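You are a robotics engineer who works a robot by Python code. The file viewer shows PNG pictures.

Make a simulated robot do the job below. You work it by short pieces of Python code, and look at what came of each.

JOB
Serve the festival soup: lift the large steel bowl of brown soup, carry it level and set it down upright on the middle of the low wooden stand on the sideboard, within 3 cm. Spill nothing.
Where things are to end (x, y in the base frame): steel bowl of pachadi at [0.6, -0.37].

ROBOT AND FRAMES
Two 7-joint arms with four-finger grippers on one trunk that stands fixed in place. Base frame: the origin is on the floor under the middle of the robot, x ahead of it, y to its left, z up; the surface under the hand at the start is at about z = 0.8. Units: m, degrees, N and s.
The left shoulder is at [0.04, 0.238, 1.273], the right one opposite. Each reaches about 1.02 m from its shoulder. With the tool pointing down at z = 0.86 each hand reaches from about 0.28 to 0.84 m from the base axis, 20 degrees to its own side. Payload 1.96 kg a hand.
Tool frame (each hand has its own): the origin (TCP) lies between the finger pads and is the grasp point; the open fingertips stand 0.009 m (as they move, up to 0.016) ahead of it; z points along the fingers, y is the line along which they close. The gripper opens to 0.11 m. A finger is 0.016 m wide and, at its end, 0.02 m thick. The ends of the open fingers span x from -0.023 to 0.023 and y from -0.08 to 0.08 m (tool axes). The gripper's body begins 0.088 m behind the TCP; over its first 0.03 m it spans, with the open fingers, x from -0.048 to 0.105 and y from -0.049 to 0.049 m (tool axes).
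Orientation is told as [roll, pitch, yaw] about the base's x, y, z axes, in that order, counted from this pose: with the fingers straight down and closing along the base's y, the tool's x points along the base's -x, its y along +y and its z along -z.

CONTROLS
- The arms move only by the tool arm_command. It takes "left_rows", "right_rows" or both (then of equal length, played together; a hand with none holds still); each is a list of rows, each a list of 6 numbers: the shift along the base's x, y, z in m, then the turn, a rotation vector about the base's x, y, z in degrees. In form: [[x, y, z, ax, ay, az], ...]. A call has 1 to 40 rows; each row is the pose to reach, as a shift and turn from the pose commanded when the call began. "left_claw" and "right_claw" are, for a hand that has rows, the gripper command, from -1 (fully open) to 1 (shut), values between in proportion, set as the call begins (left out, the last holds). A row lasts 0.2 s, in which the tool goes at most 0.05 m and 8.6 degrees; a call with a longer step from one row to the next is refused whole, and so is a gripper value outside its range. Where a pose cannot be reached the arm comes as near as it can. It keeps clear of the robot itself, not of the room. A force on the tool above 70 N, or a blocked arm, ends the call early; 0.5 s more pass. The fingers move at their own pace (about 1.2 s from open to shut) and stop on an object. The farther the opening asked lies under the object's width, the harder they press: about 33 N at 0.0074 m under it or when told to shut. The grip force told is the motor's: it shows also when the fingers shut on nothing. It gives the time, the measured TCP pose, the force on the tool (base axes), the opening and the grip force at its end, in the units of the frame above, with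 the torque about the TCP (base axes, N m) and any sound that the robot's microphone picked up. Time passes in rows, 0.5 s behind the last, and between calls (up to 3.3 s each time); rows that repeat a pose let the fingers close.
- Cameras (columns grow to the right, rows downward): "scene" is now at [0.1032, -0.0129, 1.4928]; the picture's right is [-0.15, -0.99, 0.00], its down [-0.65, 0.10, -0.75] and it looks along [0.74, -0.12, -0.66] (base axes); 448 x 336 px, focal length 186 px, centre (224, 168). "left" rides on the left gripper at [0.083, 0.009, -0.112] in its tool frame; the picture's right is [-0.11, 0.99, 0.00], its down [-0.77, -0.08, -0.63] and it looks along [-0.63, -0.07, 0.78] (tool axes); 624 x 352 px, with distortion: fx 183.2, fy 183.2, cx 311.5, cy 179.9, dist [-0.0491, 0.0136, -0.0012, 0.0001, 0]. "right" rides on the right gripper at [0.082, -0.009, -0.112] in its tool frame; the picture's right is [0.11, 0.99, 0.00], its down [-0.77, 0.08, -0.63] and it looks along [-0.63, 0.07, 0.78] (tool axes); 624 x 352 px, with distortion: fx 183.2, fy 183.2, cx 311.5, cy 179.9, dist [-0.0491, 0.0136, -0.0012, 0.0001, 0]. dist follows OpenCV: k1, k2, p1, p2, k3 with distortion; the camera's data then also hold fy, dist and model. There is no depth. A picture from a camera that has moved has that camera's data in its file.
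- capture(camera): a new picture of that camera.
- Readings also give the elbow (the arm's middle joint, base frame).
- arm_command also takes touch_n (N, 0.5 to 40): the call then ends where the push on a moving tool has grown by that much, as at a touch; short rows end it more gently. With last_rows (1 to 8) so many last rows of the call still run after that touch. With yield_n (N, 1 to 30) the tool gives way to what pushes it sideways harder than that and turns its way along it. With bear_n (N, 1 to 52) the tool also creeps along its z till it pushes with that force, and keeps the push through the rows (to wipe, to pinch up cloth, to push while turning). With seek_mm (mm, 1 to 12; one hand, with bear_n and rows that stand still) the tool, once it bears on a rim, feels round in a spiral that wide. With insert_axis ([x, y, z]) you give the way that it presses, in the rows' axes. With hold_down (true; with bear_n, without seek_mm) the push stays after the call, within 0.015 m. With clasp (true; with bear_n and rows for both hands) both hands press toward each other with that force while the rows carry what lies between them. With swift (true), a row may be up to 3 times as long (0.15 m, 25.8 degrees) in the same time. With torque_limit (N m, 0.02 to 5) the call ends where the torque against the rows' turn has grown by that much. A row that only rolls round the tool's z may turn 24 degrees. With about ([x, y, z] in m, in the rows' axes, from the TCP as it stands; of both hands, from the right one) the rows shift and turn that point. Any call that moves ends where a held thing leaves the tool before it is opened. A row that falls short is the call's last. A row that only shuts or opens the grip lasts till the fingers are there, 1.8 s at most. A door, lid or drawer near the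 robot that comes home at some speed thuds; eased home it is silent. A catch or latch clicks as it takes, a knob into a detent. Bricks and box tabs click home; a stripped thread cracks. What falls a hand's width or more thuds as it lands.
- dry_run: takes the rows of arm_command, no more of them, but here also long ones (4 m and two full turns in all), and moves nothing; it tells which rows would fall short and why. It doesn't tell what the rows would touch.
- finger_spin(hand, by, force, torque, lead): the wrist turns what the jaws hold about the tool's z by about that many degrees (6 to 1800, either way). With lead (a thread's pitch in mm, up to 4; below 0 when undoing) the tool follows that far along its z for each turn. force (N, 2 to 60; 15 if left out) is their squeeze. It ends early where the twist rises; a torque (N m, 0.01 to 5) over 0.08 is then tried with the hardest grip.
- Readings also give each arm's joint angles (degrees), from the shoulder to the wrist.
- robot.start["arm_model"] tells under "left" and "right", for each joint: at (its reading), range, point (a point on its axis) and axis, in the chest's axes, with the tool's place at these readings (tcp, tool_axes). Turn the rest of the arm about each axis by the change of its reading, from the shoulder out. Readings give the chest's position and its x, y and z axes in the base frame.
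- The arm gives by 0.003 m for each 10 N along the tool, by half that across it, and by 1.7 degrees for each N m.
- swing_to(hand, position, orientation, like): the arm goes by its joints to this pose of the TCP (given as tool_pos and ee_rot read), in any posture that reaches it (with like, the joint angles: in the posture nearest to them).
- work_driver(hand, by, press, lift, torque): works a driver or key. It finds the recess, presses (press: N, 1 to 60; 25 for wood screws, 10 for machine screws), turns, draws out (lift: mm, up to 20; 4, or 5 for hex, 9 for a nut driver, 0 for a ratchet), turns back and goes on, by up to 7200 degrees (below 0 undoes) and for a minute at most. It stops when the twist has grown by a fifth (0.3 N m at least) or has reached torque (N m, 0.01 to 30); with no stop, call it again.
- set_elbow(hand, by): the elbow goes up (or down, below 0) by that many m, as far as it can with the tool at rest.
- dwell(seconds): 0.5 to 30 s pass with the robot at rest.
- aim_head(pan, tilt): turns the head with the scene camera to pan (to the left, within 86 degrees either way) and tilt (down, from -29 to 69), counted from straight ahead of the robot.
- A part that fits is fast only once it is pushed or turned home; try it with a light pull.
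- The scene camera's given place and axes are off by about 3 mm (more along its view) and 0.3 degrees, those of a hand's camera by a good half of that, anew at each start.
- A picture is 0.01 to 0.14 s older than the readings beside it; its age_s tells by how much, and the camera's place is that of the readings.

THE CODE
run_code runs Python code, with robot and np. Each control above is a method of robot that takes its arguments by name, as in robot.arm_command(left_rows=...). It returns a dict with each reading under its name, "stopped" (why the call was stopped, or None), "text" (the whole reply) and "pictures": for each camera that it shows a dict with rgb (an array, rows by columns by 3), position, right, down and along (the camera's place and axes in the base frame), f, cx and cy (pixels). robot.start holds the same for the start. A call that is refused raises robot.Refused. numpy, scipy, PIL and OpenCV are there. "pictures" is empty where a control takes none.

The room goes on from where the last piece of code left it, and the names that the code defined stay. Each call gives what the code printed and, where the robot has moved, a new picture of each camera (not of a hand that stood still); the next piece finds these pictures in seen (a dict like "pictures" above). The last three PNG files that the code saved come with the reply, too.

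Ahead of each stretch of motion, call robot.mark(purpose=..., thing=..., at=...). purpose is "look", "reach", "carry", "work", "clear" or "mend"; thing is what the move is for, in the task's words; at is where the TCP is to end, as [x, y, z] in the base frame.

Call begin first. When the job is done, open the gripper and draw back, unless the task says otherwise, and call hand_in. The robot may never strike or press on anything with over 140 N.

Request:
begin()

```text
The code runs in /workdir/runs/start0.
time_s: 0.0
left_tool_pos: [0.6846, 0.0572, 1.1464]
left_ee_rot: [0.0, 0.1, -21.3]
left_wrist_force: [-0.2, -0.9, -0.4]
left_torque: [0.06, 0.03, 0.01]
left_gripper_width: 0.11
left_gripper_force: 0.2
left_joint angles: [94.5, 15.3, -81.5, 72.3, 135.2, -125.2, 80.0]
left_elbow: [0.473, 0.3249, 1.3091]
right_tool_pos: [0.4651, -0.53, 1.1222]
right_ee_rot: [0.0, 0.0, -21.3]
right_wrist_force: [0.9, 0.5, -1.1]
right_torque: [0.01, -0.01, 0.03]
right_gripper_width: 0.1099
right_gripper_force: 0.1
right_joint angles: [83.8, -8.5, 70.7, 108.2, 35.8, 140.7, 48.3]
right_elbow: [0.4775, -0.2056, 1.2366]
chest position: [-0.0009, 0.0001, 1.2728]
chest axes: [[1.0, 0.0, 0.0], [0.0, 1.0, 0.0], [0.0, 0.0, 1.0]]
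head pan, tilt: [-8.8, 41.2]
at 0 s; pictures: scene, right, left
```

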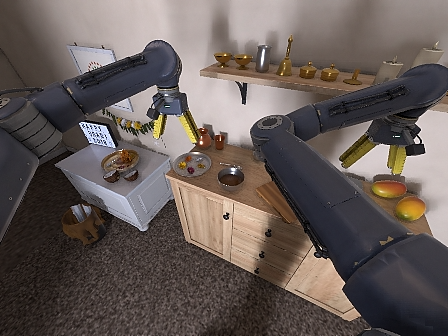

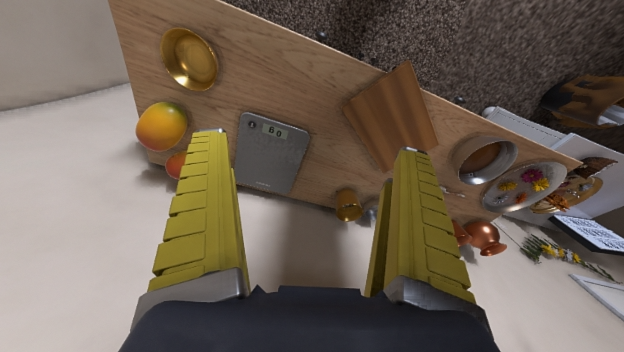

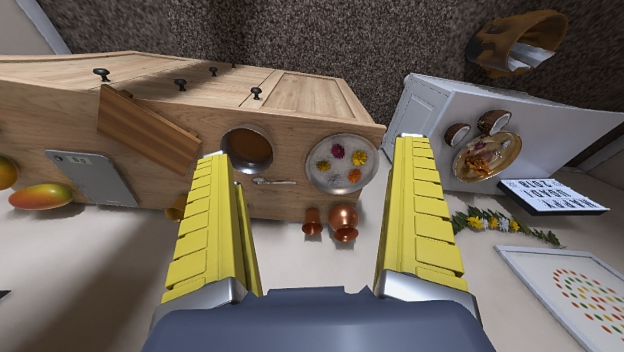

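```python
from PIL import Image
import cv2, json
S=robot.start
print(S.keys())
P=S['pictures']
for k,v in P.items():
    print(k,{a:(b if a!='rgb' else b.shape) for a,b in v.items()})
print(S['arm_model'])
def save(p,name,box=None,s=3):
    im=Image.fromarray(p['rgb'] if isinstance(p,dict) else p)
    if box: im=im.crop(box)
    im=im.resize((int(im.width*s),int(im.height*s)),Image.BICUBIC); im.save(name)
save(P['scene'],'s.png',(140,110,340,260),6)
save(P['left'],'l.png',(60,60,400,260),4)
save(P['right'],'r.png',(320,40,600,260),5)
```

```text
dict_keys(['stopped', 'text', 'time_s', 'left_tool_pos', 'left_ee_rot', 'left_wrist_force', 'left_torque', 'left_gripper_width', 'left_gripper_force', 'left_joint angles', 'left_elbow', 'right_tool_pos', 'right_ee_rot', 'right_wrist_force', 'right_torque', 'right_gripper_width', 'right_gripper_force', 'right_joint angles', 'right_elbow', 'chest position', 'chest axes', 'head pan, tilt', 'pictures', 'arm_model'])
scene {'position': array([ 0.1032, -0.0129,  1.4928]), 'right': array([-0.1532, -0.9882,  0.    ]), 'down': array([-0.6513,  0.101 , -0.752 ]), 'along': array([ 0.7432, -0.1152, -0.6591]), 'f': 186.1, 'cx': 224.0, 'cy': 168.0, 'age_s': 0.113, 'rgb': (336, 448, 3)}
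right {'position': array([ 0.3845, -0.5076,  1.2341]), 'right': array([ 2.623e-01,  9.649e-01, -8.000e-04]), 'down': array([ 0.7492, -0.2032,  0.6304]), 'along': array([ 0.6083, -0.166 , -0.7762]), 'f': 183.2, 'cx': 311.5, 'cy': 179.9, 'fy': 183.2, 'dist': array([-0.0491,  0.0136, -0.0012,  0.0001,  0.    ]), 'model': 'radial', 'age_s': 0.107, 'rgb': (352, 624, 3)}
left {'position': array([0.6099, 0.0946, 1.2595]), 'right': array([0.4616, 0.8871, 0.0009]), 'down': array([ 0.6885, -0.3589,  0.6303]), 'along': array([ 0.5594, -0.2904, -0.7764]), 'f': 183.2, 'cx': 311.5, 'cy': 179.9, 'fy': 183.2, 'dist': array([-0.0491,  0.0136, -0.0012,  0.0001,  0.    ]), 'model': 'radial', 'age_s': 0.105, 'rgb': (352, 624, 3)}
{'left': {'at': [94.46, 15.31, -81.5, 72.26, 135.15, -125.2, 80.04], 'range': [[-66.0, 170.0], [-23.0, 147.0], [-147.0, 147.0], [2.0, 144.0], [-164.0, 164.0], [-164.0, 164.0], [-172.0, 172.0]], 'point': [[0.04, 0.1611, 0.0], [0.04, 0.2383, 0.0], [0.1677, 0.2734, 0.01], [0.4738, 0.3236, 0.0388], [0.5598, 0.2505, 0.0595], [0.6836, 0.0571, 0.1022], [0.6836, 0.0571, 0.0472]], 'axis': [[0.0, -1.0, 0.0], [-0.0778, 0.0, 0.997], [-0.9616, -0.264, -0.0751], [0.1159, -0.1426, -0.983], [-0.5299, 0.8281, -0.1826], [-0.8492, 0.1707, 0.4997], [-0.0006, 0.0003, 1.0]], 'slides': [False, False, False, False, False, False, False], 'tcp': [0.6837, 0.057, -0.1257], 'tool_axes': [[-0.9316, 0.3635, -0.0006], [0.3635, 0.9316, -0.0001], [0.0006, -0.0003, -1.0]]}, 'right': {'at': [83.78, -8.5, 70.72, 108.19, 35.77, 140.74, 48.25], 'range': [[-66.0, 170.0], [-23.0, 147.0], [-147.0, 147.0], [2.0, 144.0], [-164.0, 164.0], [-164.0, 164.0], [-172.0, 172.0]], 'point': [[0.04, -0.1611, 0.0], [0.04, -0.2383, 0.0], [0.1705, -0.2187, -0.0142], [0.4809, -0.2038, -0.0371], [0.498, -0.3114, -0.0008], [0.4651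, -0.5293, 0.0765], [0.4651, -0.5293, 0.0215]], 'axis': [[0.0, -1.0, 0.0], [-0.1084, 0.0, -0.9941], [0.9832, 0.1477, -0.1072], [-0.0538, -0.3266, -0.9436], [-0.1412, -0.933, 0.3309], [0.3919, -0.7726, -0.4996], [0.0003, -0.0006, -1.0]], 'slides': [False, False, False, False, False, False, False], 'tcp': [0.4651, -0.5294, -0.1514], 'tool_axes': [[-0.9313, 0.3641, -0.0005], [0.3641, 0.9314, -0.0005], [0.0003, -0.0006, -1.0]]}}
at 0 s; pictures: s.png, l.png, r.png
```

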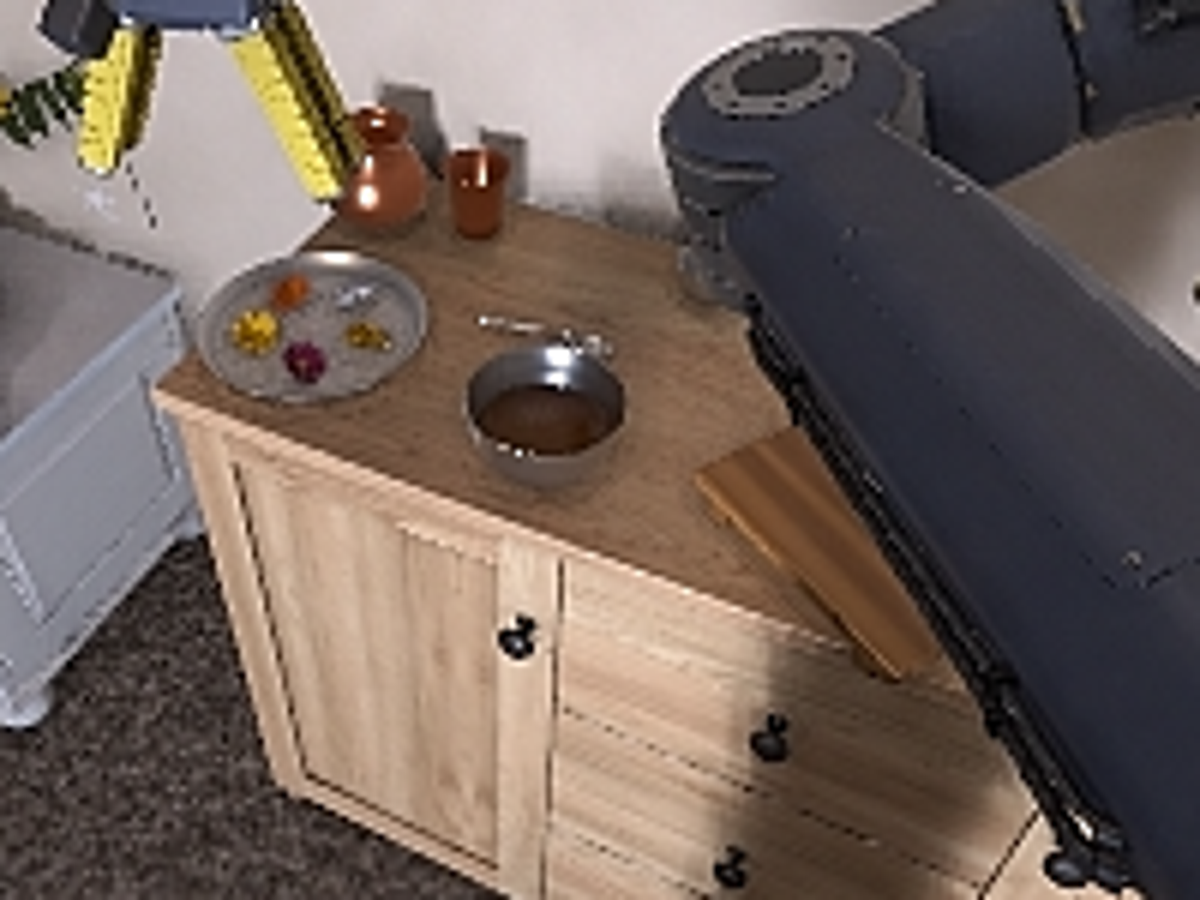

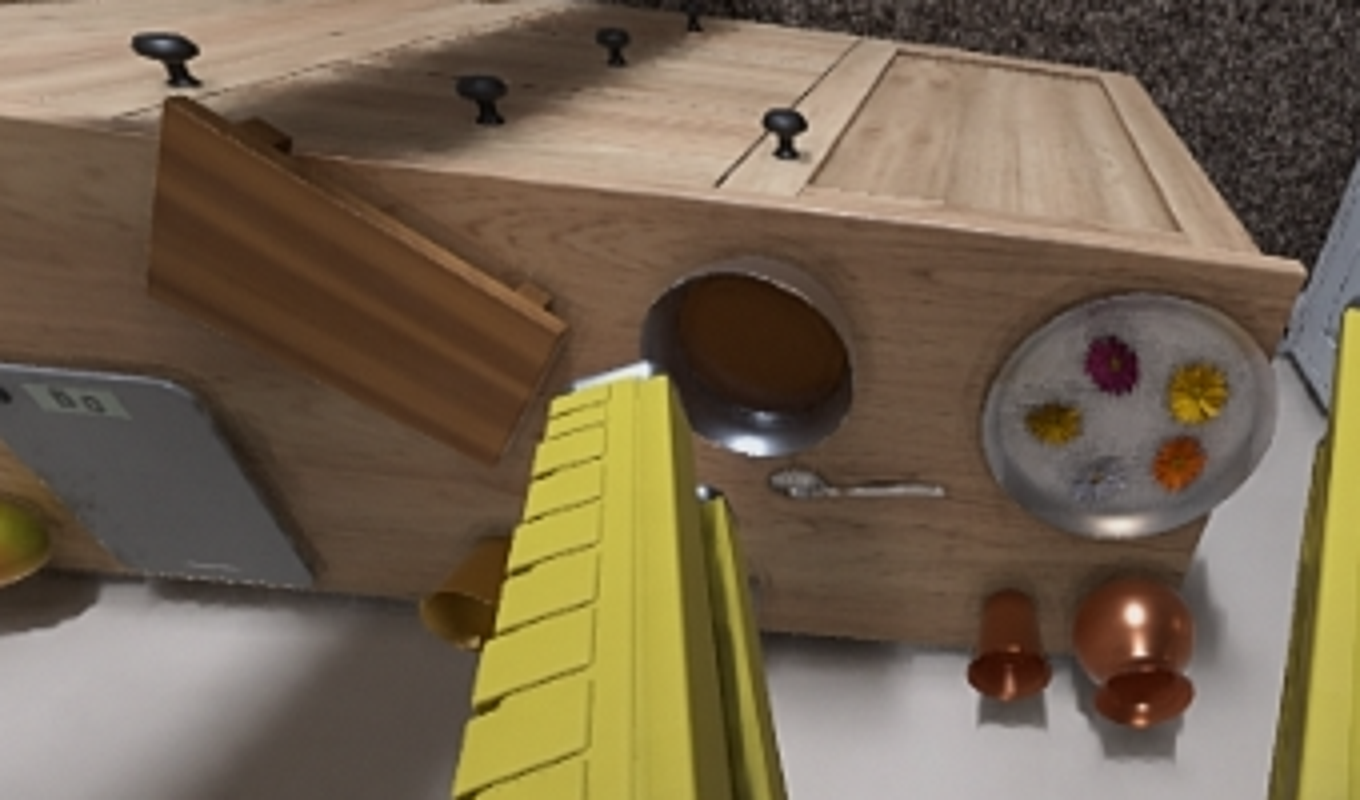

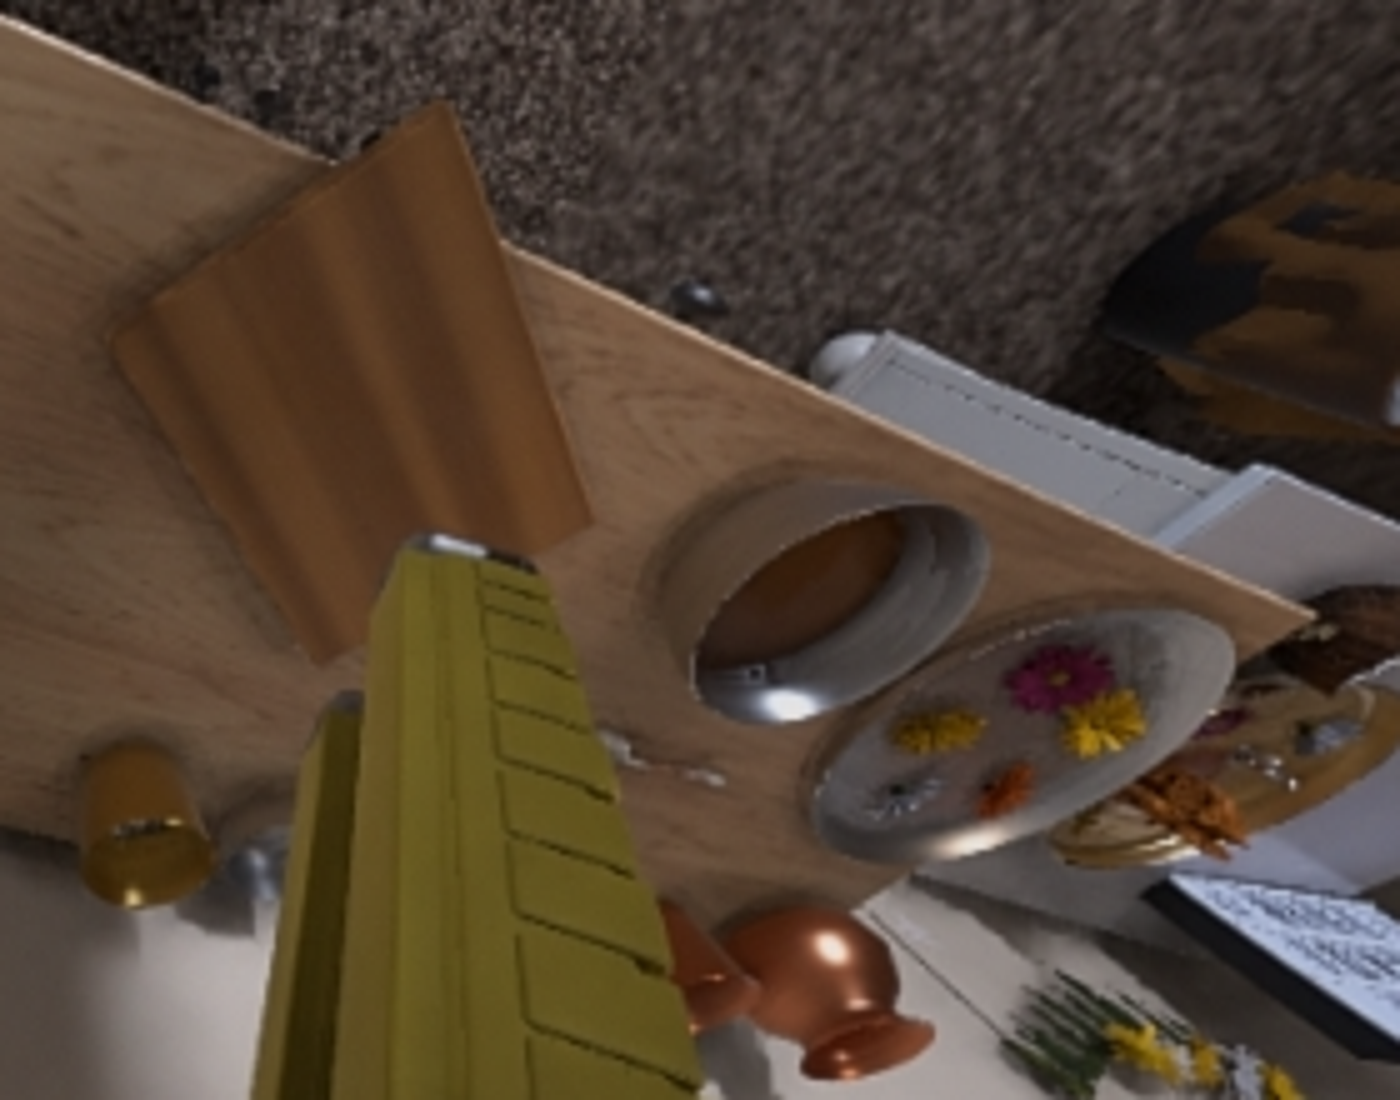

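```python
from scipy.optimize import least_squares
from scipy.spatial.transform import Rotation as Rot
def Kd(p):
    return np.array([[p['f'],0,p['cx']],[0,p.get('fy',p['f']),p['cy']],[0,0,1.]]), np.array(p.get('dist',np.zeros(5)),float)
def ray(p,uv):
    K,d=Kd(p)
    x=cv2.undistortPointsIter(np.array(uv,float).reshape(1,1,2),K,d,None,None,(3,100,1e-9)).ravel()
    v=x[0]*np.array(p['right'])+x[1]*np.array(p['down'])+np.array(p['along'])
    return np.array(p['position']),v/np.linalg.norm(v)
def proj(p,X):
    K,d=Kd(p); X=np.atleast_2d(X)-p['position']
    c=X@np.array([p['right'],p['down'],p['along']]).T
    return cv2.projectPoints(c.reshape(-1,1,3),np.zeros(3),np.zeros(3),K,d)[0].reshape(-1,2)
def tri(obs):
    A=np.zeros((3,3));b=np.zeros(3);R=[]
    for p,uv in obs:
        o,v=ray(p,uv);M=np.eye(3)-np.outer(v,v);A+=M;b+=M@o;R.append((o,M))
    X=np.linalg.solve(A,b)
    return X,[round(float(np.linalg.norm(M@(X-o))),4) for o,M in R]
def onz(p,uv,z):
    o,v=ray(p,uv);return o+v*(z-o[2])/v[2]
def cr(uv,org,s): return ((uv[0]+.5)/s-.5+org[0],(uv[1]+.5)/s-.5+org[1])
L=lambda *uv:(P['left'],cr(uv,(60,60),4))
Rr=lambda *uv:(P['right'],cr(uv,(320,40),5))
Sc=lambda *uv:(P['scene'],cr(uv,(140,110),6))
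np.set_printoptions(precision=4,suppress=True)
cs=[]
for n,o in dict(A=[L(165,102),Rr(445,102),Sc(900,672)],B=[L(567,330),Rr(590,522),Sc(697,473)],C=[L(495,463),Rr(320,665)],D=[L(148,288),Rr(110,340)],corner=[L(1302,268),Rr(1315,615),Sc(155,388)],pink=[L(1112,365),Rr(1060,680),Sc(303,360)],spoonend=[L(942,490),Rr(722,778),Sc(478,320)]).items():
    X,e=tri(o);print(n,X,e);cs.append(X)
print(np.mean(cs[:4],0))
save(P['scene'],'s.png',(205,155,255,205),18)
save(P['left'],'l.png',(210,115,285,185),14)
save(P['right'],'r.png',(440,120,530,195),12)
```

```text
A [ 0.4721 -0.3407  0.839 ] [0.0019, 0.0065, 0.0066]
B [ 0.6733 -0.2585  0.8333] [0.0023, 0.0034, 0.0047]
C [ 0.7238 -0.3958  0.8352] [0.0002, 0.0002]
D [ 0.5225 -0.4786  0.834 ] [0.0001, 0.0001]
corner [0.8688 0.1813 0.8062] [0.0042, 0.0027, 0.0063]
pink [0.8697 0.0464 0.821 ] [0.0054, 0.0037, 0.008]
spoonend [ 0.9218 -0.1204  0.8056] [0.0058, 0.0041, 0.0085]
[ 0.5979 -0.3684  0.8354]
at 0 s; pictures: s.png, l.png, r.png
```

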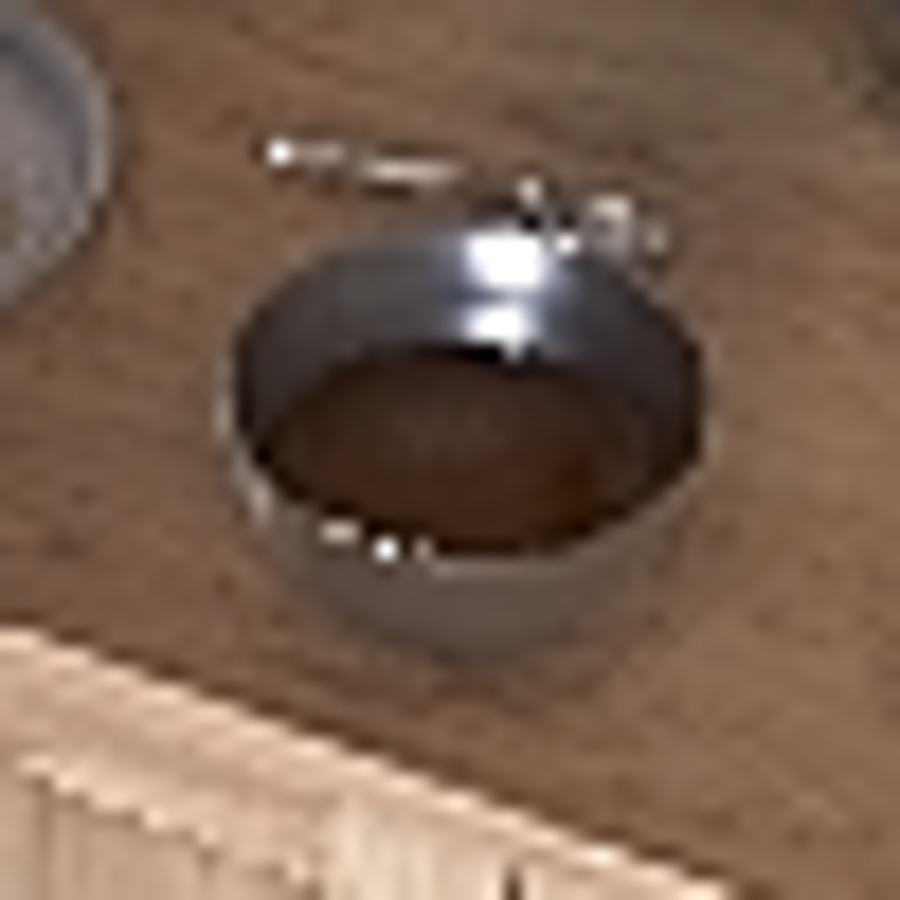

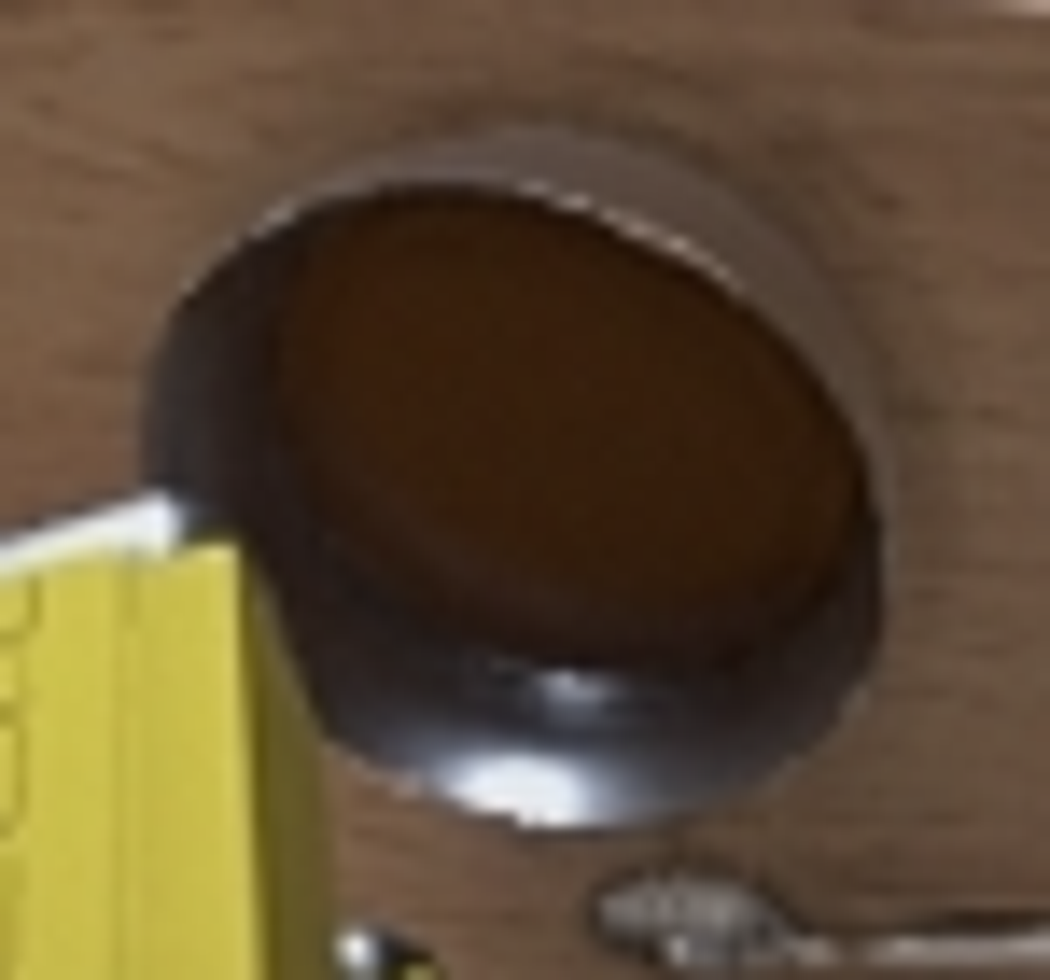

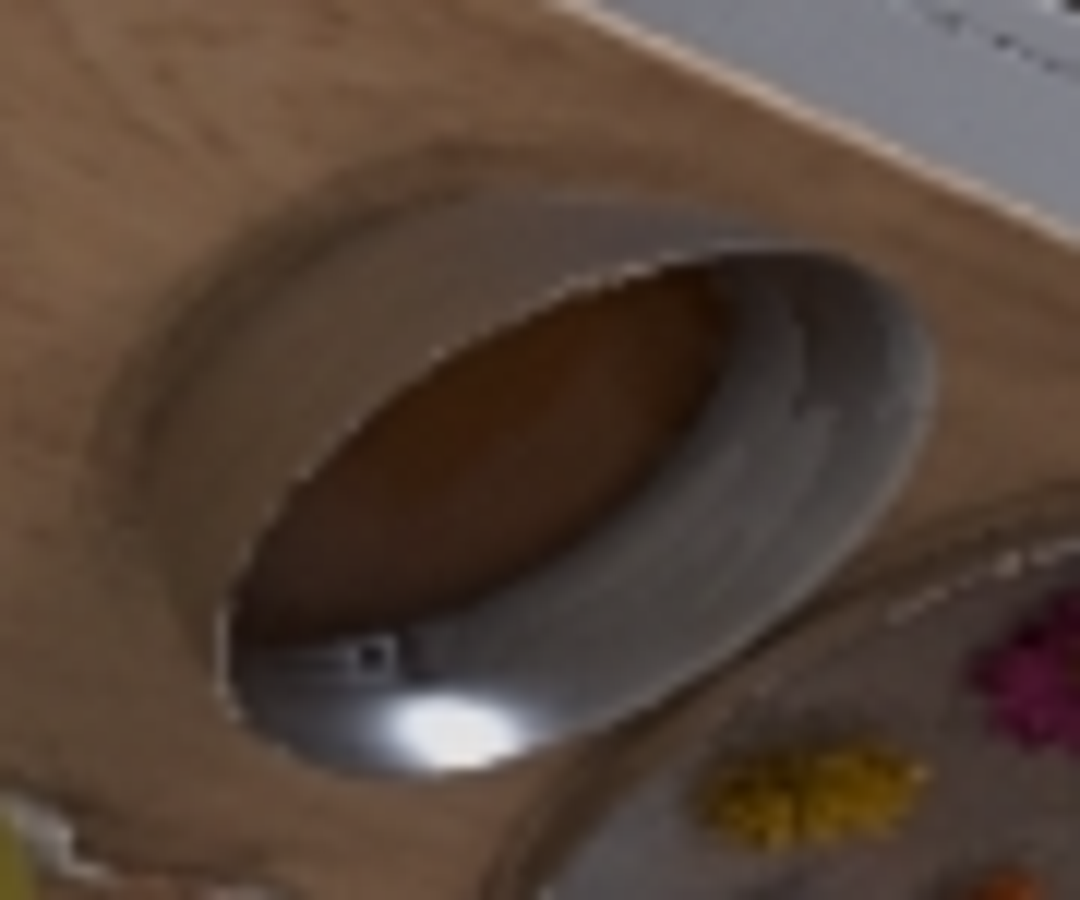

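```python
def fitc(obs,x0,fixz=None):
    def res(x):
        z=x[2] if fixz is None else fixz
        r=[]
        for p,uv in obs:
            X=onz(p,uv,z); r.append(np.hypot(X[0]-x[0],X[1]-x[1])-x[3])
        return np.array(r)
    s=least_squares(res,x0);return s.x,np.round(s.fun,4)
rl=[(140,440),(175,310),(280,215),(420,180),(560,200),(680,245),(800,370),(875,500),(880,620),(820,740),(700,810),(560,830),(420,795)]
rr=[(222,650),(245,555),(300,480),(440,355),(570,285),(700,250),(820,250),(910,300),(937,380),(890,510),(780,620),(620,720),(440,778),(290,755)]
rs=[(228,400),(260,310),(350,245),(470,225),(620,270),(700,360),(710,430),(660,510),(560,560),(450,567),(340,533),(260,490)]
ol=[(P['left'],cr(u,(210,115),14)) for u in rl]
orr=[(P['right'],cr(u,(440,120),12)) for u in rr]
os_=[(P['scene'],cr(u,(205,155),18)) for u in rs]
print(fitc(ol+orr,[.78,-.12,.86,.07]))
print(fitc(ol+orr+os_,[.78,-.12,.86,.07]))
sl=[(305,250),(275,380),(320,500),(420,600),(560,655),(700,665),(810,620)]
sr=[(720,280),(735,350),(690,440),(600,530),(480,600),(350,635),(250,640)]
o2=[(P['left'],cr(u,(210,115),14)) for u in sl]+[(P['right'],cr(u,(440,120),12)) for u in sr]
print(fitc(o2,[.78,-.12,.84,.06]))
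# wall / shelf etc
save(P['scene'],'s.png',(180,20,448,200),5)
```

```text
(array([ 0.739 , -0.1539,  0.8682,  0.0655]), array([-0.0019, -0.0024, -0.0023, -0.0018, -0.0018, -0.0002, -0.0026,
       -0.0005,  0.0001,  0.001 ,  0.0009,  0.0021,  0.0011, -0.0013,
        0.0002, -0.    ,  0.0017,  0.0028,  0.0025,  0.0022,  0.0013,
        0.001 ,  0.0015, -0.0001, -0.0008, -0.0003, -0.0024]))
(array([ 0.7413, -0.1506,  0.867 ,  0.0656]), array([ 0.0025,  0.0011, -0.0004, -0.0017, -0.0032, -0.0028, -0.0064,
       -0.0048, -0.004 , -0.0019, -0.0002,  0.0029,  0.0035,  0.0007,
        0.0027,  0.0025,  0.004 ,  0.0046,  0.0037,  0.0026,  0.0007,
       -0.0004, -0.0006, -0.0024, -0.0027, -0.0012, -0.0018,  0.0057,
        0.0063,  0.0068,  0.0045, -0.0026, -0.007 , -0.0066, -0.0055,
       -0.003 , -0.0011,  0.    ,  0.0059]))
(array([ 0.7336, -0.1368,  0.875 ,  0.0448]), array([ 0.0084,  0.0028, -0.0026, -0.0068, -0.0087, -0.0031,  0.0034,
        0.0164, -0.0024, -0.0224, -0.0288, -0.0084,  0.0162,  0.0361]))
at 0 s; pictures: s.png
```

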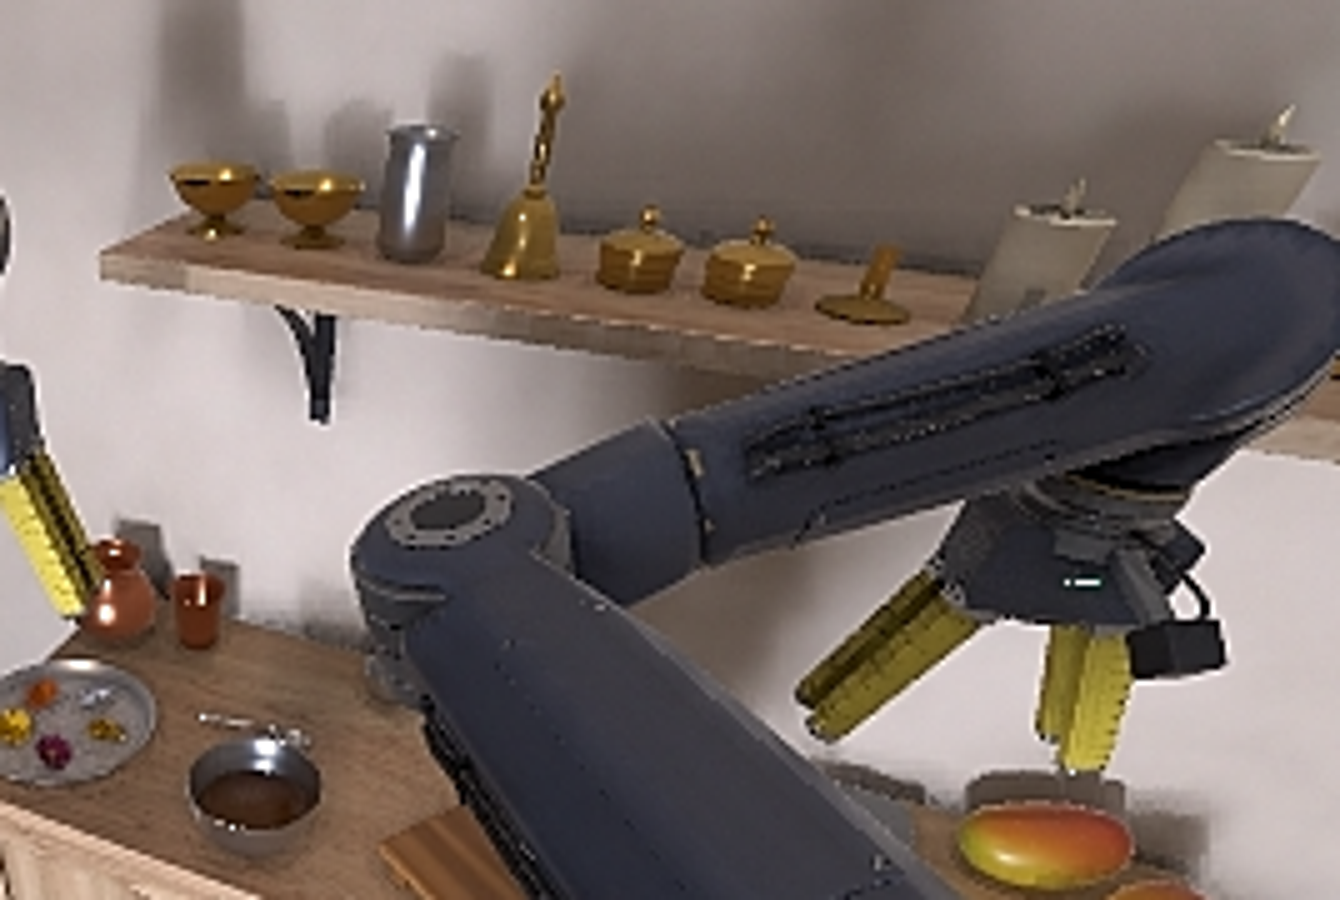

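```python
def circ(c,r,z,n=180):
    t=np.linspace(0,2*np.pi,n);return np.c_[c[0]+r*np.cos(t),c[1]+r*np.sin(t),np.full(n,z)]
def overlay(p,curves,name,box,s,gain=1.0):
    im=Image.fromarray(p['rgb']).crop(box);im=np.array(im.resize((im.width*s,im.height*s),Image.BICUBIC))
    im=(255*(im/255.)**(1/gain)).astype(np.uint8).copy()
    for X,col in curves:
        uv=(proj(p,X)-np.array(box[:2])+.5)*s-.5
        for u in uv: 
            if np.all(np.abs(u)<1e4): cv2.circle(im,(int(round(u[0])),int(round(u[1]))),1,col,-1)
    Image.fromarray(im).save(name)
# each camera by itself with rim z fixed
cL,_=fitc(ol,[.74,-.15,.868,.065],0.868);cR,e=fitc(orr,[.74,-.15,.868,.065],0.868);print(cL,_,cR,e)
for z in (0.86,0.865,0.87,0.875):
    print(z,fitc(ol,[.74,-.15,.868,.065],z)[0],fitc(orr,[.74,-.15,.868,.065],z)[0],fitc(os_,[.74,-.15,.868,.065],z)[0])
def fit2(obs,c):
    f=lambda x:np.array([np.hypot(*(onz(p,uv,x[0])[:2]-c[:2]))-x[1] for p,uv in obs])
    s=least_squares(f,[.83,.055]);return s.x,s.fun
print(fit2(o2[:7],cL),fit2(o2[7:],cR))
save((255*(P['left']['rgb']/255.)**.6).astype(np.uint8),'l.png',(210,115,285,185),14)
save((255*(P['right']['rgb']/255.)**.6).astype(np.uint8),'r.png',(440,120,530,195),12)
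```

```text
[ 0.7408 -0.1545 -0.2843  0.0651] [-0.0006 -0.0004 -0.      0.0004  0.0002  0.0015 -0.0015 -0.0001 -0.0002
  0.     -0.0003  0.0009  0.0002] [ 0.7374 -0.1529  0.868   0.0659] [-0.0006  0.0003 -0.0005  0.0004  0.0009  0.0003 -0.0001 -0.0008 -0.0007
  0.0006 -0.0002  0.0001  0.0012 -0.0009]
0.86 [ 0.7434 -0.1596  0.868   0.0664] [ 0.7451 -0.1452  0.868   0.0673] [ 0.7521 -0.146  -0.2842  0.0666]
0.865 [ 0.7418 -0.1564  0.868   0.0656] [ 0.7402 -0.15   -0.2843  0.0664] [ 0.7469 -0.145   0.8659  0.0661]
0.87 [ 0.7401 -0.1532  0.868   0.0647] [ 0.7354 -0.1548 -0.2843  0.0655] [ 0.7418 -0.1439  0.8365  0.0656]
0.875 [ 0.7384 -0.15    0.8686  0.0639] [ 0.7306 -0.1597  0.868   0.0646] [ 0.7367 -0.1429  0.8612  0.0651]
(array([0.8258, 0.0566]), array([-0.0015, -0.0002,  0.0002,  0.0001, -0.0014,  0.0008,  0.0021])) (array([0.8318, 0.0554]), array([-0.0007,  0.0014,  0.0011,  0.0004, -0.001 , -0.0021,  0.0009]))
at 0 s; pictures: l.png, r.png
```

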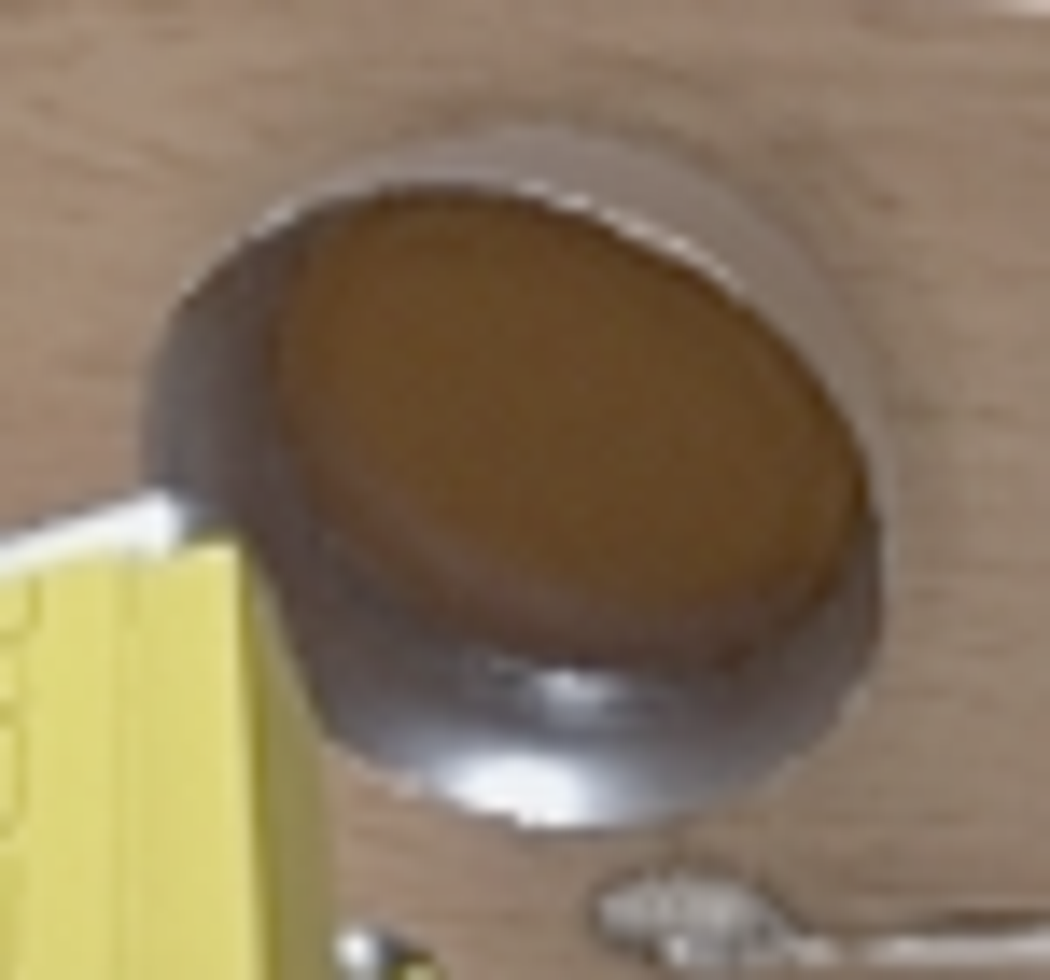

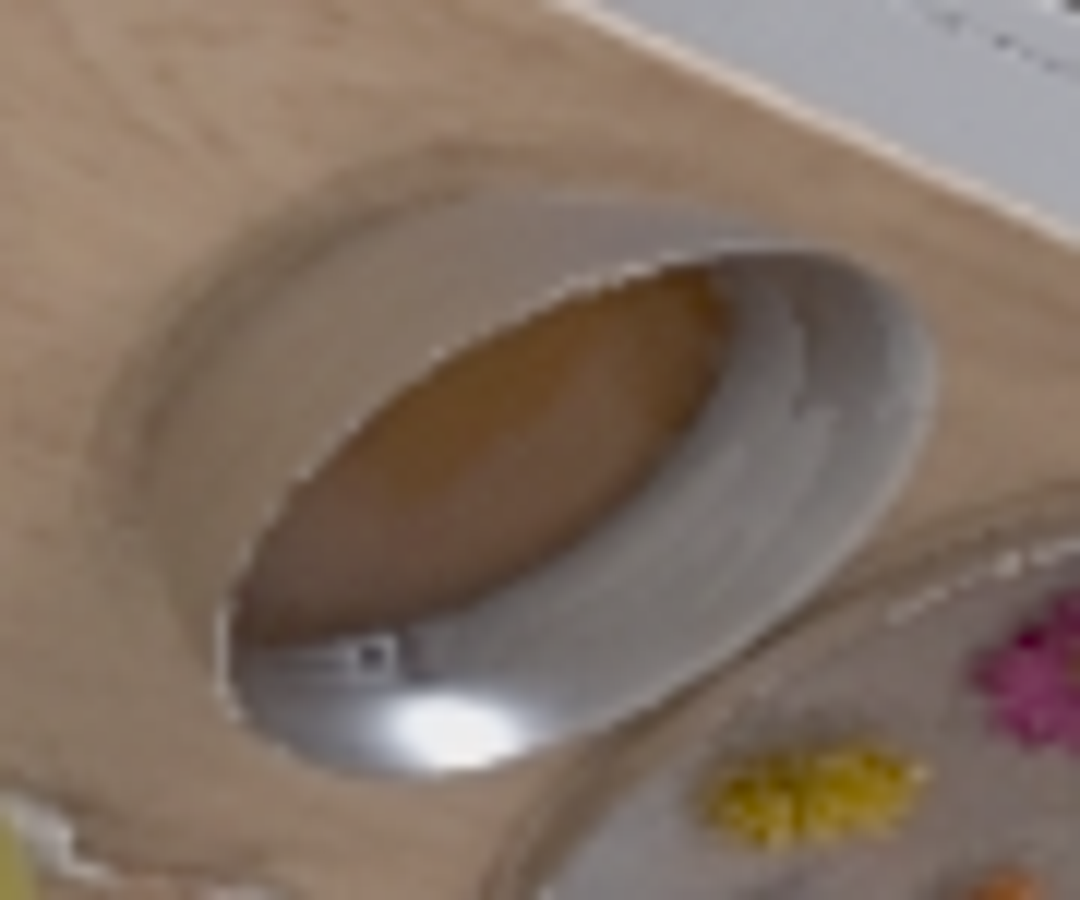

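```python
silR=[(760,240),(650,200),(560,190),(470,197),(400,212),(300,268),(200,360),(148,470),(165,570),(200,640)]
silL=[(330,180),(430,140),(550,125),(640,150),(720,205),(800,300),(865,410)]
zs=np.arange(0.80,0.871,0.01)
print(zs)
for pts,p,org,s,c in((silR,P['right'],(440,120),12,cR),(silL,P['left'],(210,115),14,cL)):
    M=np.array([[np.hypot(*(onz(p,cr(u,org,s),z)[:2]-c[:2])) for z in zs] for u in pts]);print(M.min(0))
R0=np.diag([-1.,1,-1])
def RM(rpy): return Rot.from_euler('xyz',rpy,degrees=True).as_matrix()@R0
def mj(t): return 10*t**3-15*t**4+6*t**5
def sm(t): return 3*t**2-2*t**3
cmd={'p':np.array(S['right_tool_pos']),'R':RM(S['right_ee_rot'])}
def rows_to(p,R,n,ease=sm):
    d=np.array(p)-cmd['p'];rv=Rot.from_matrix(R@cmd['R'].T).as_rotvec(degrees=True)
    return [list(map(float,np.r_[d*ease((i+1)/n),rv*ease((i+1)/n)])) for i in range(n)]
C=np.array([0.739,-0.154]);yaw=-21.3
u=np.array([-np.sin(np.radians(yaw)),np.cos(np.radians(yaw))])
Rg=RM([10,0,yaw]);G=np.r_[C-0.062*u,0.853];pre=G-0.075*Rg[:,2]
print(G,pre)
rows=rows_to(pre,Rg,15)
pl=np.r_[np.array([.6,-.37])-0.062*u,0.888]
extra=[list(np.r_[q-cmd['p'],rows[-1][3:]]) for q in (G,G+[0,0,.06],pl+[0,0,.025],pl,pl-0.1*Rg[:,2])]
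print(robot.dry_run(right_rows=rows+extra)['text'])
```

```text
[0.8  0.81 0.82 0.83 0.84 0.85 0.86 0.87]
[0.036  0.0463 0.0545 0.057  0.0601 0.061  0.0634 0.0682]
[0.0409 0.045  0.0493 0.0539 0.0585 0.0625 0.0652 0.0681]
[ 0.7165 -0.2118  0.853 ] [ 0.7117 -0.2239  0.9269]
every row is in reach
at 0 s; pictures: scene
```

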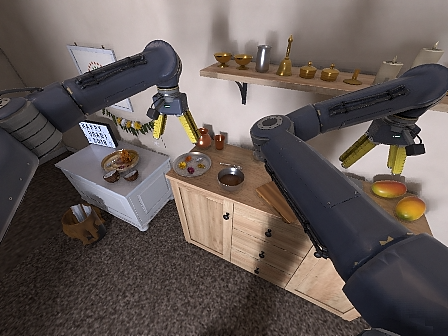

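```python
def show(r):
    for k in ('stopped','time_s','right_tool_pos','right_ee_rot','right_wrist_force','right_torque','right_gripper_width','right_gripper_force','right_joint angles','right_elbow'): print(k,r.get(k))
    for k in r:
        if 'sound' in k: print(k,r[k])
def go(rows,**kw):
    r=robot.arm_command(right_rows=rows,**kw)
    if r['stopped'] is None:
        cmd['p']=cmd['p']+np.array(rows[-1][:3]);cmd['R']=Rot.from_rotvec(rows[-1][3:],degrees=True).as_matrix()@cmd['R']
    else:
        cmd['p']=np.array(r['right_tool_pos']);cmd['R']=RM(r['right_ee_rot'])
    print(r['text']);return r
Rg=RM([12,0,yaw]);G=np.r_[C-0.062*u,0.853];pre=G-0.07*Rg[:,2]
robot.mark(purpose='reach',thing='large steel bowl of brown soup',at=list(map(float,pre)))
r1=go(rows_to(pre,Rg,15),right_claw=0.27)
```

```text
time_s: 3.5
left_tool_pos: [0.6847, 0.0572, 1.1464]
left_ee_rot: [0.0, 0.1, -21.3]
left_wrist_force: [-0.2, -0.3, -0.6]
left_torque: [-0.01, 0.0, 0.01]
left_gripper_width: 0.11
left_gripper_force: 0.1
left_joint angles: [94.5, 15.3, -81.5, 72.3, 135.1, -125.2, 80.0]
left_elbow: [0.473, 0.3249, 1.3091]
right_tool_pos: [0.7095, -0.2259, 0.9202]
right_ee_rot: [11.9, -0.2, -21.4]
right_wrist_force: [0.3, 0.2, -0.9]
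right_torque: [0.02, -0.01, 0.0]
right_gripper_width: 0.0416
right_gripper_force: 3.2
right_joint angles: [51.9, -15.8, 32.2, 75.0, 91.5, 152.0, 115.4]
right_elbow: [0.3968, -0.1357, 1.029]
right joints allow a turn about the tool's z of: [50.0, -340.0]
chest position: [-0.0009, 0.0001, 1.2728]
chest axes: [[1.0, 0.0, 0.0], [0.0, 1.0, 0.0], [0.0, 0.0, 1.0]]
head pan, tilt: [-8.8, 41.2]
at 4 s; pictures: scene, right
```

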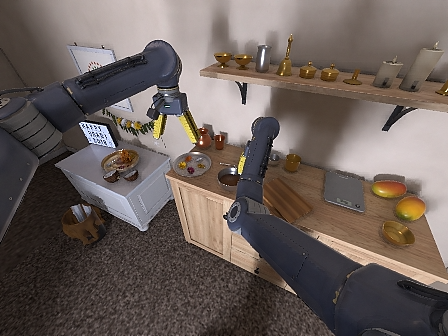

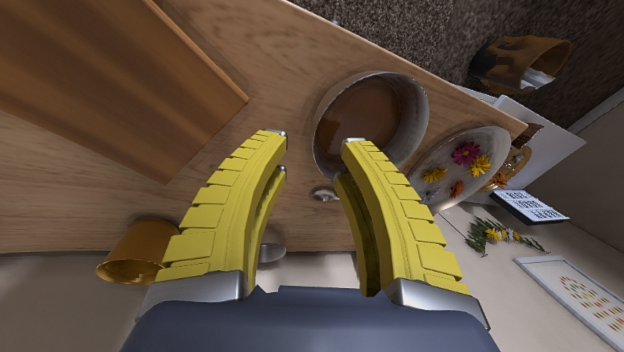

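```python
P1=dict(seen)
p=P1['right'];print(p['position'])
overlay(p,[],'a.png',(295,55,445,205),7,1.5)
overlay(p,[(circ(C,.0655,.868),(0,255,0)),(circ(C,.056,.83),(255,0,0)),(circ(C,.04,.80),(0,128,255)),(np.array([G]),(255,255,255))],'b.png',(295,55,445,205),7,1.5)
overlay(P1['scene'],[],'c.png',(190,110,340,240),7,1.3)
```

```text
[ 0.6214 -0.2253  1.0283]
at 4 s; pictures: a.png, b.png, c.png
```

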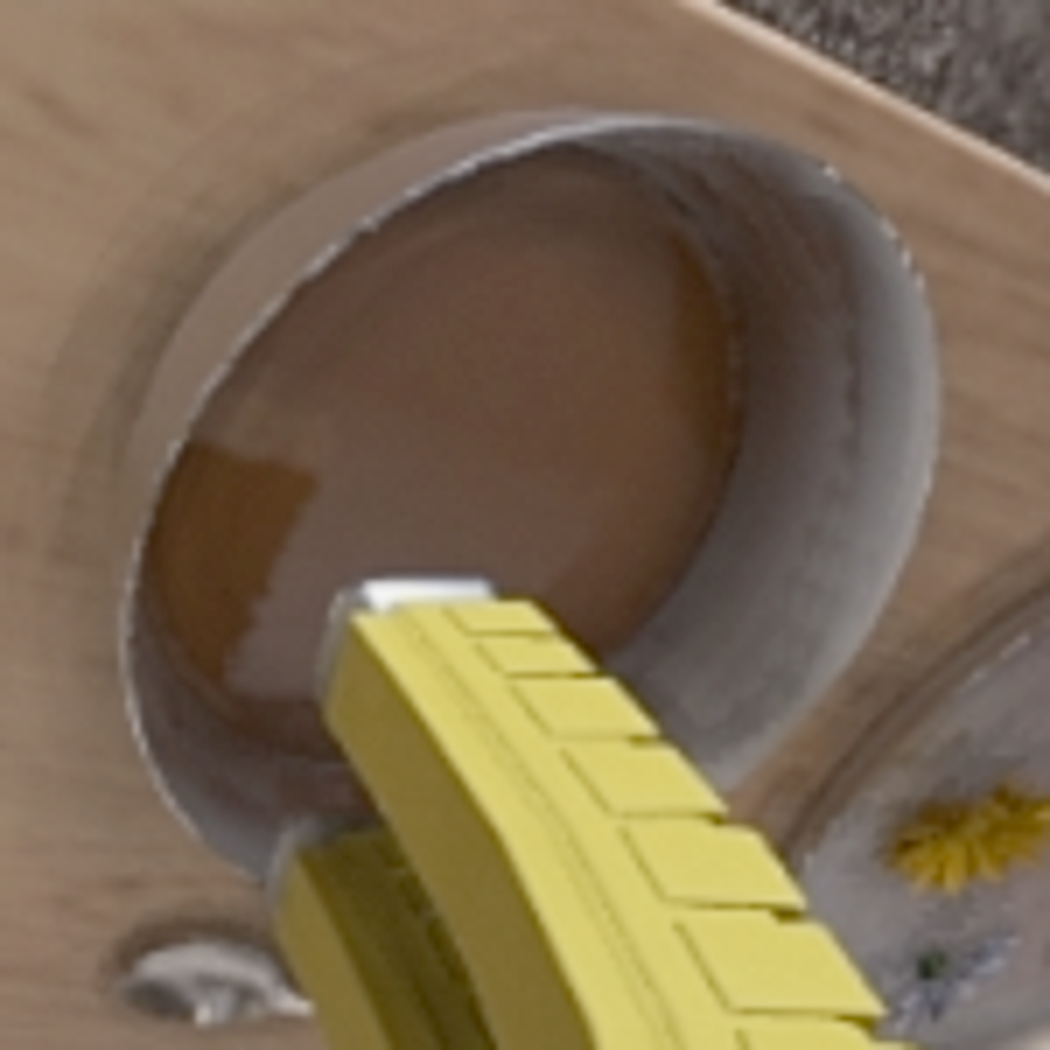

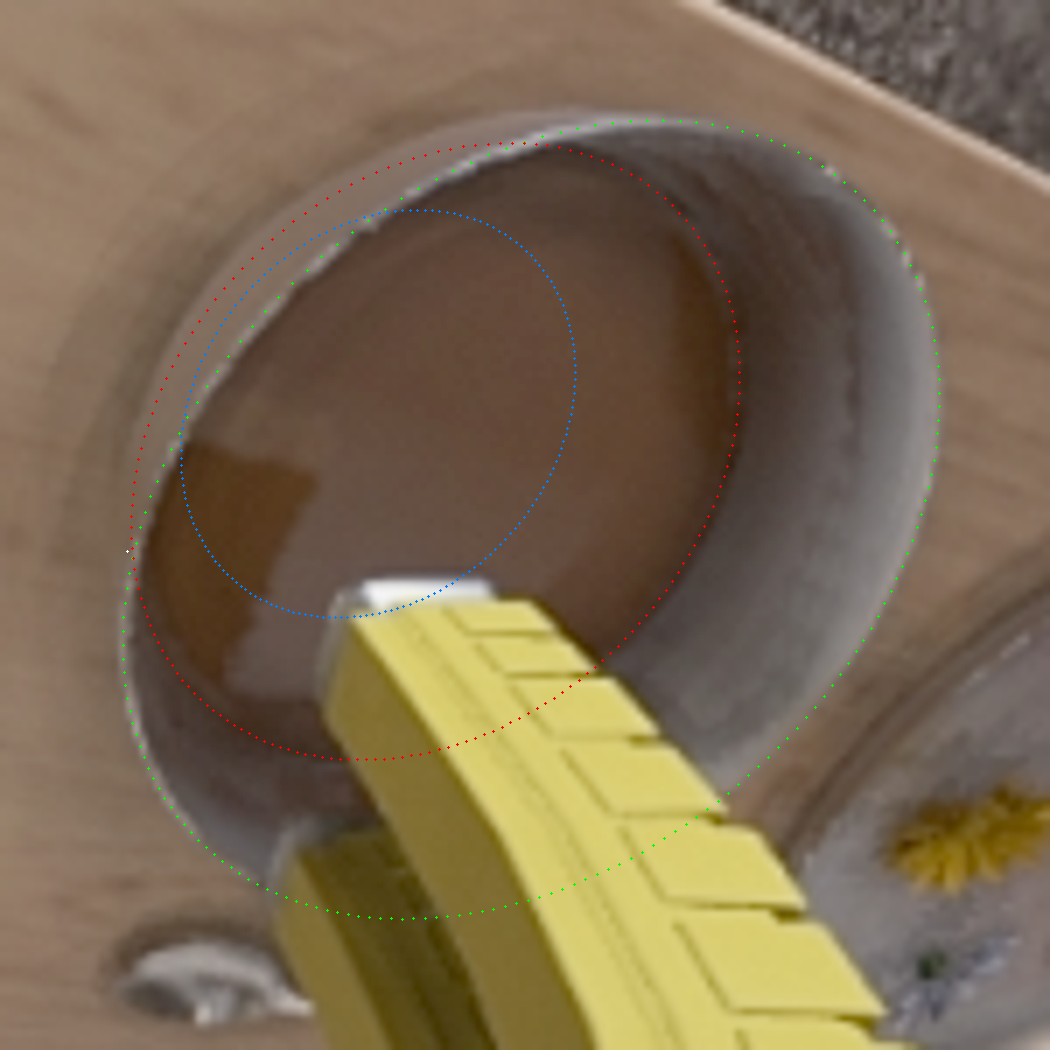

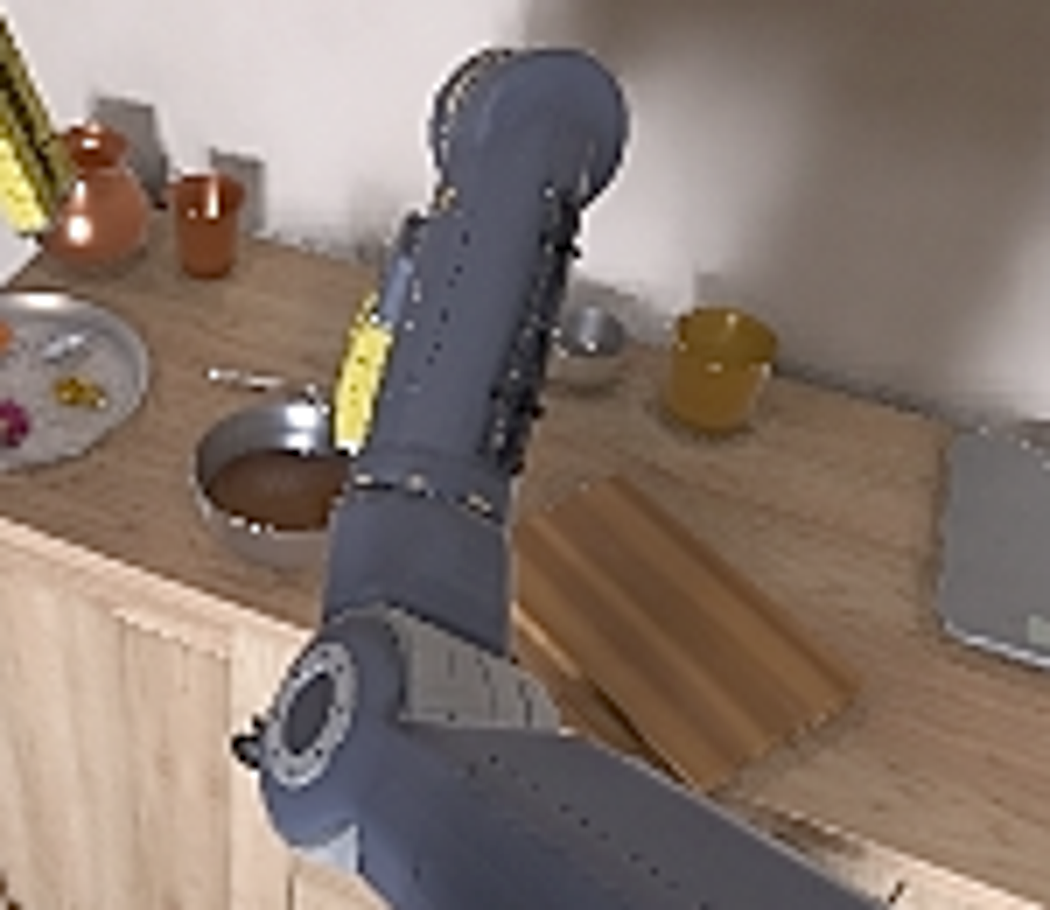

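```python
overlay(P1['right'],[],'a.png',(200,110,440,310),5,1.4)
overlay(P['right'],[],'b.png',(170,110,470,310),4,1.4)
overlay(P['scene'],[],'c.png',(140,80,220,160),12,1.2)
```

```text
at 4 s; pictures: a.png, b.png, c.png
```

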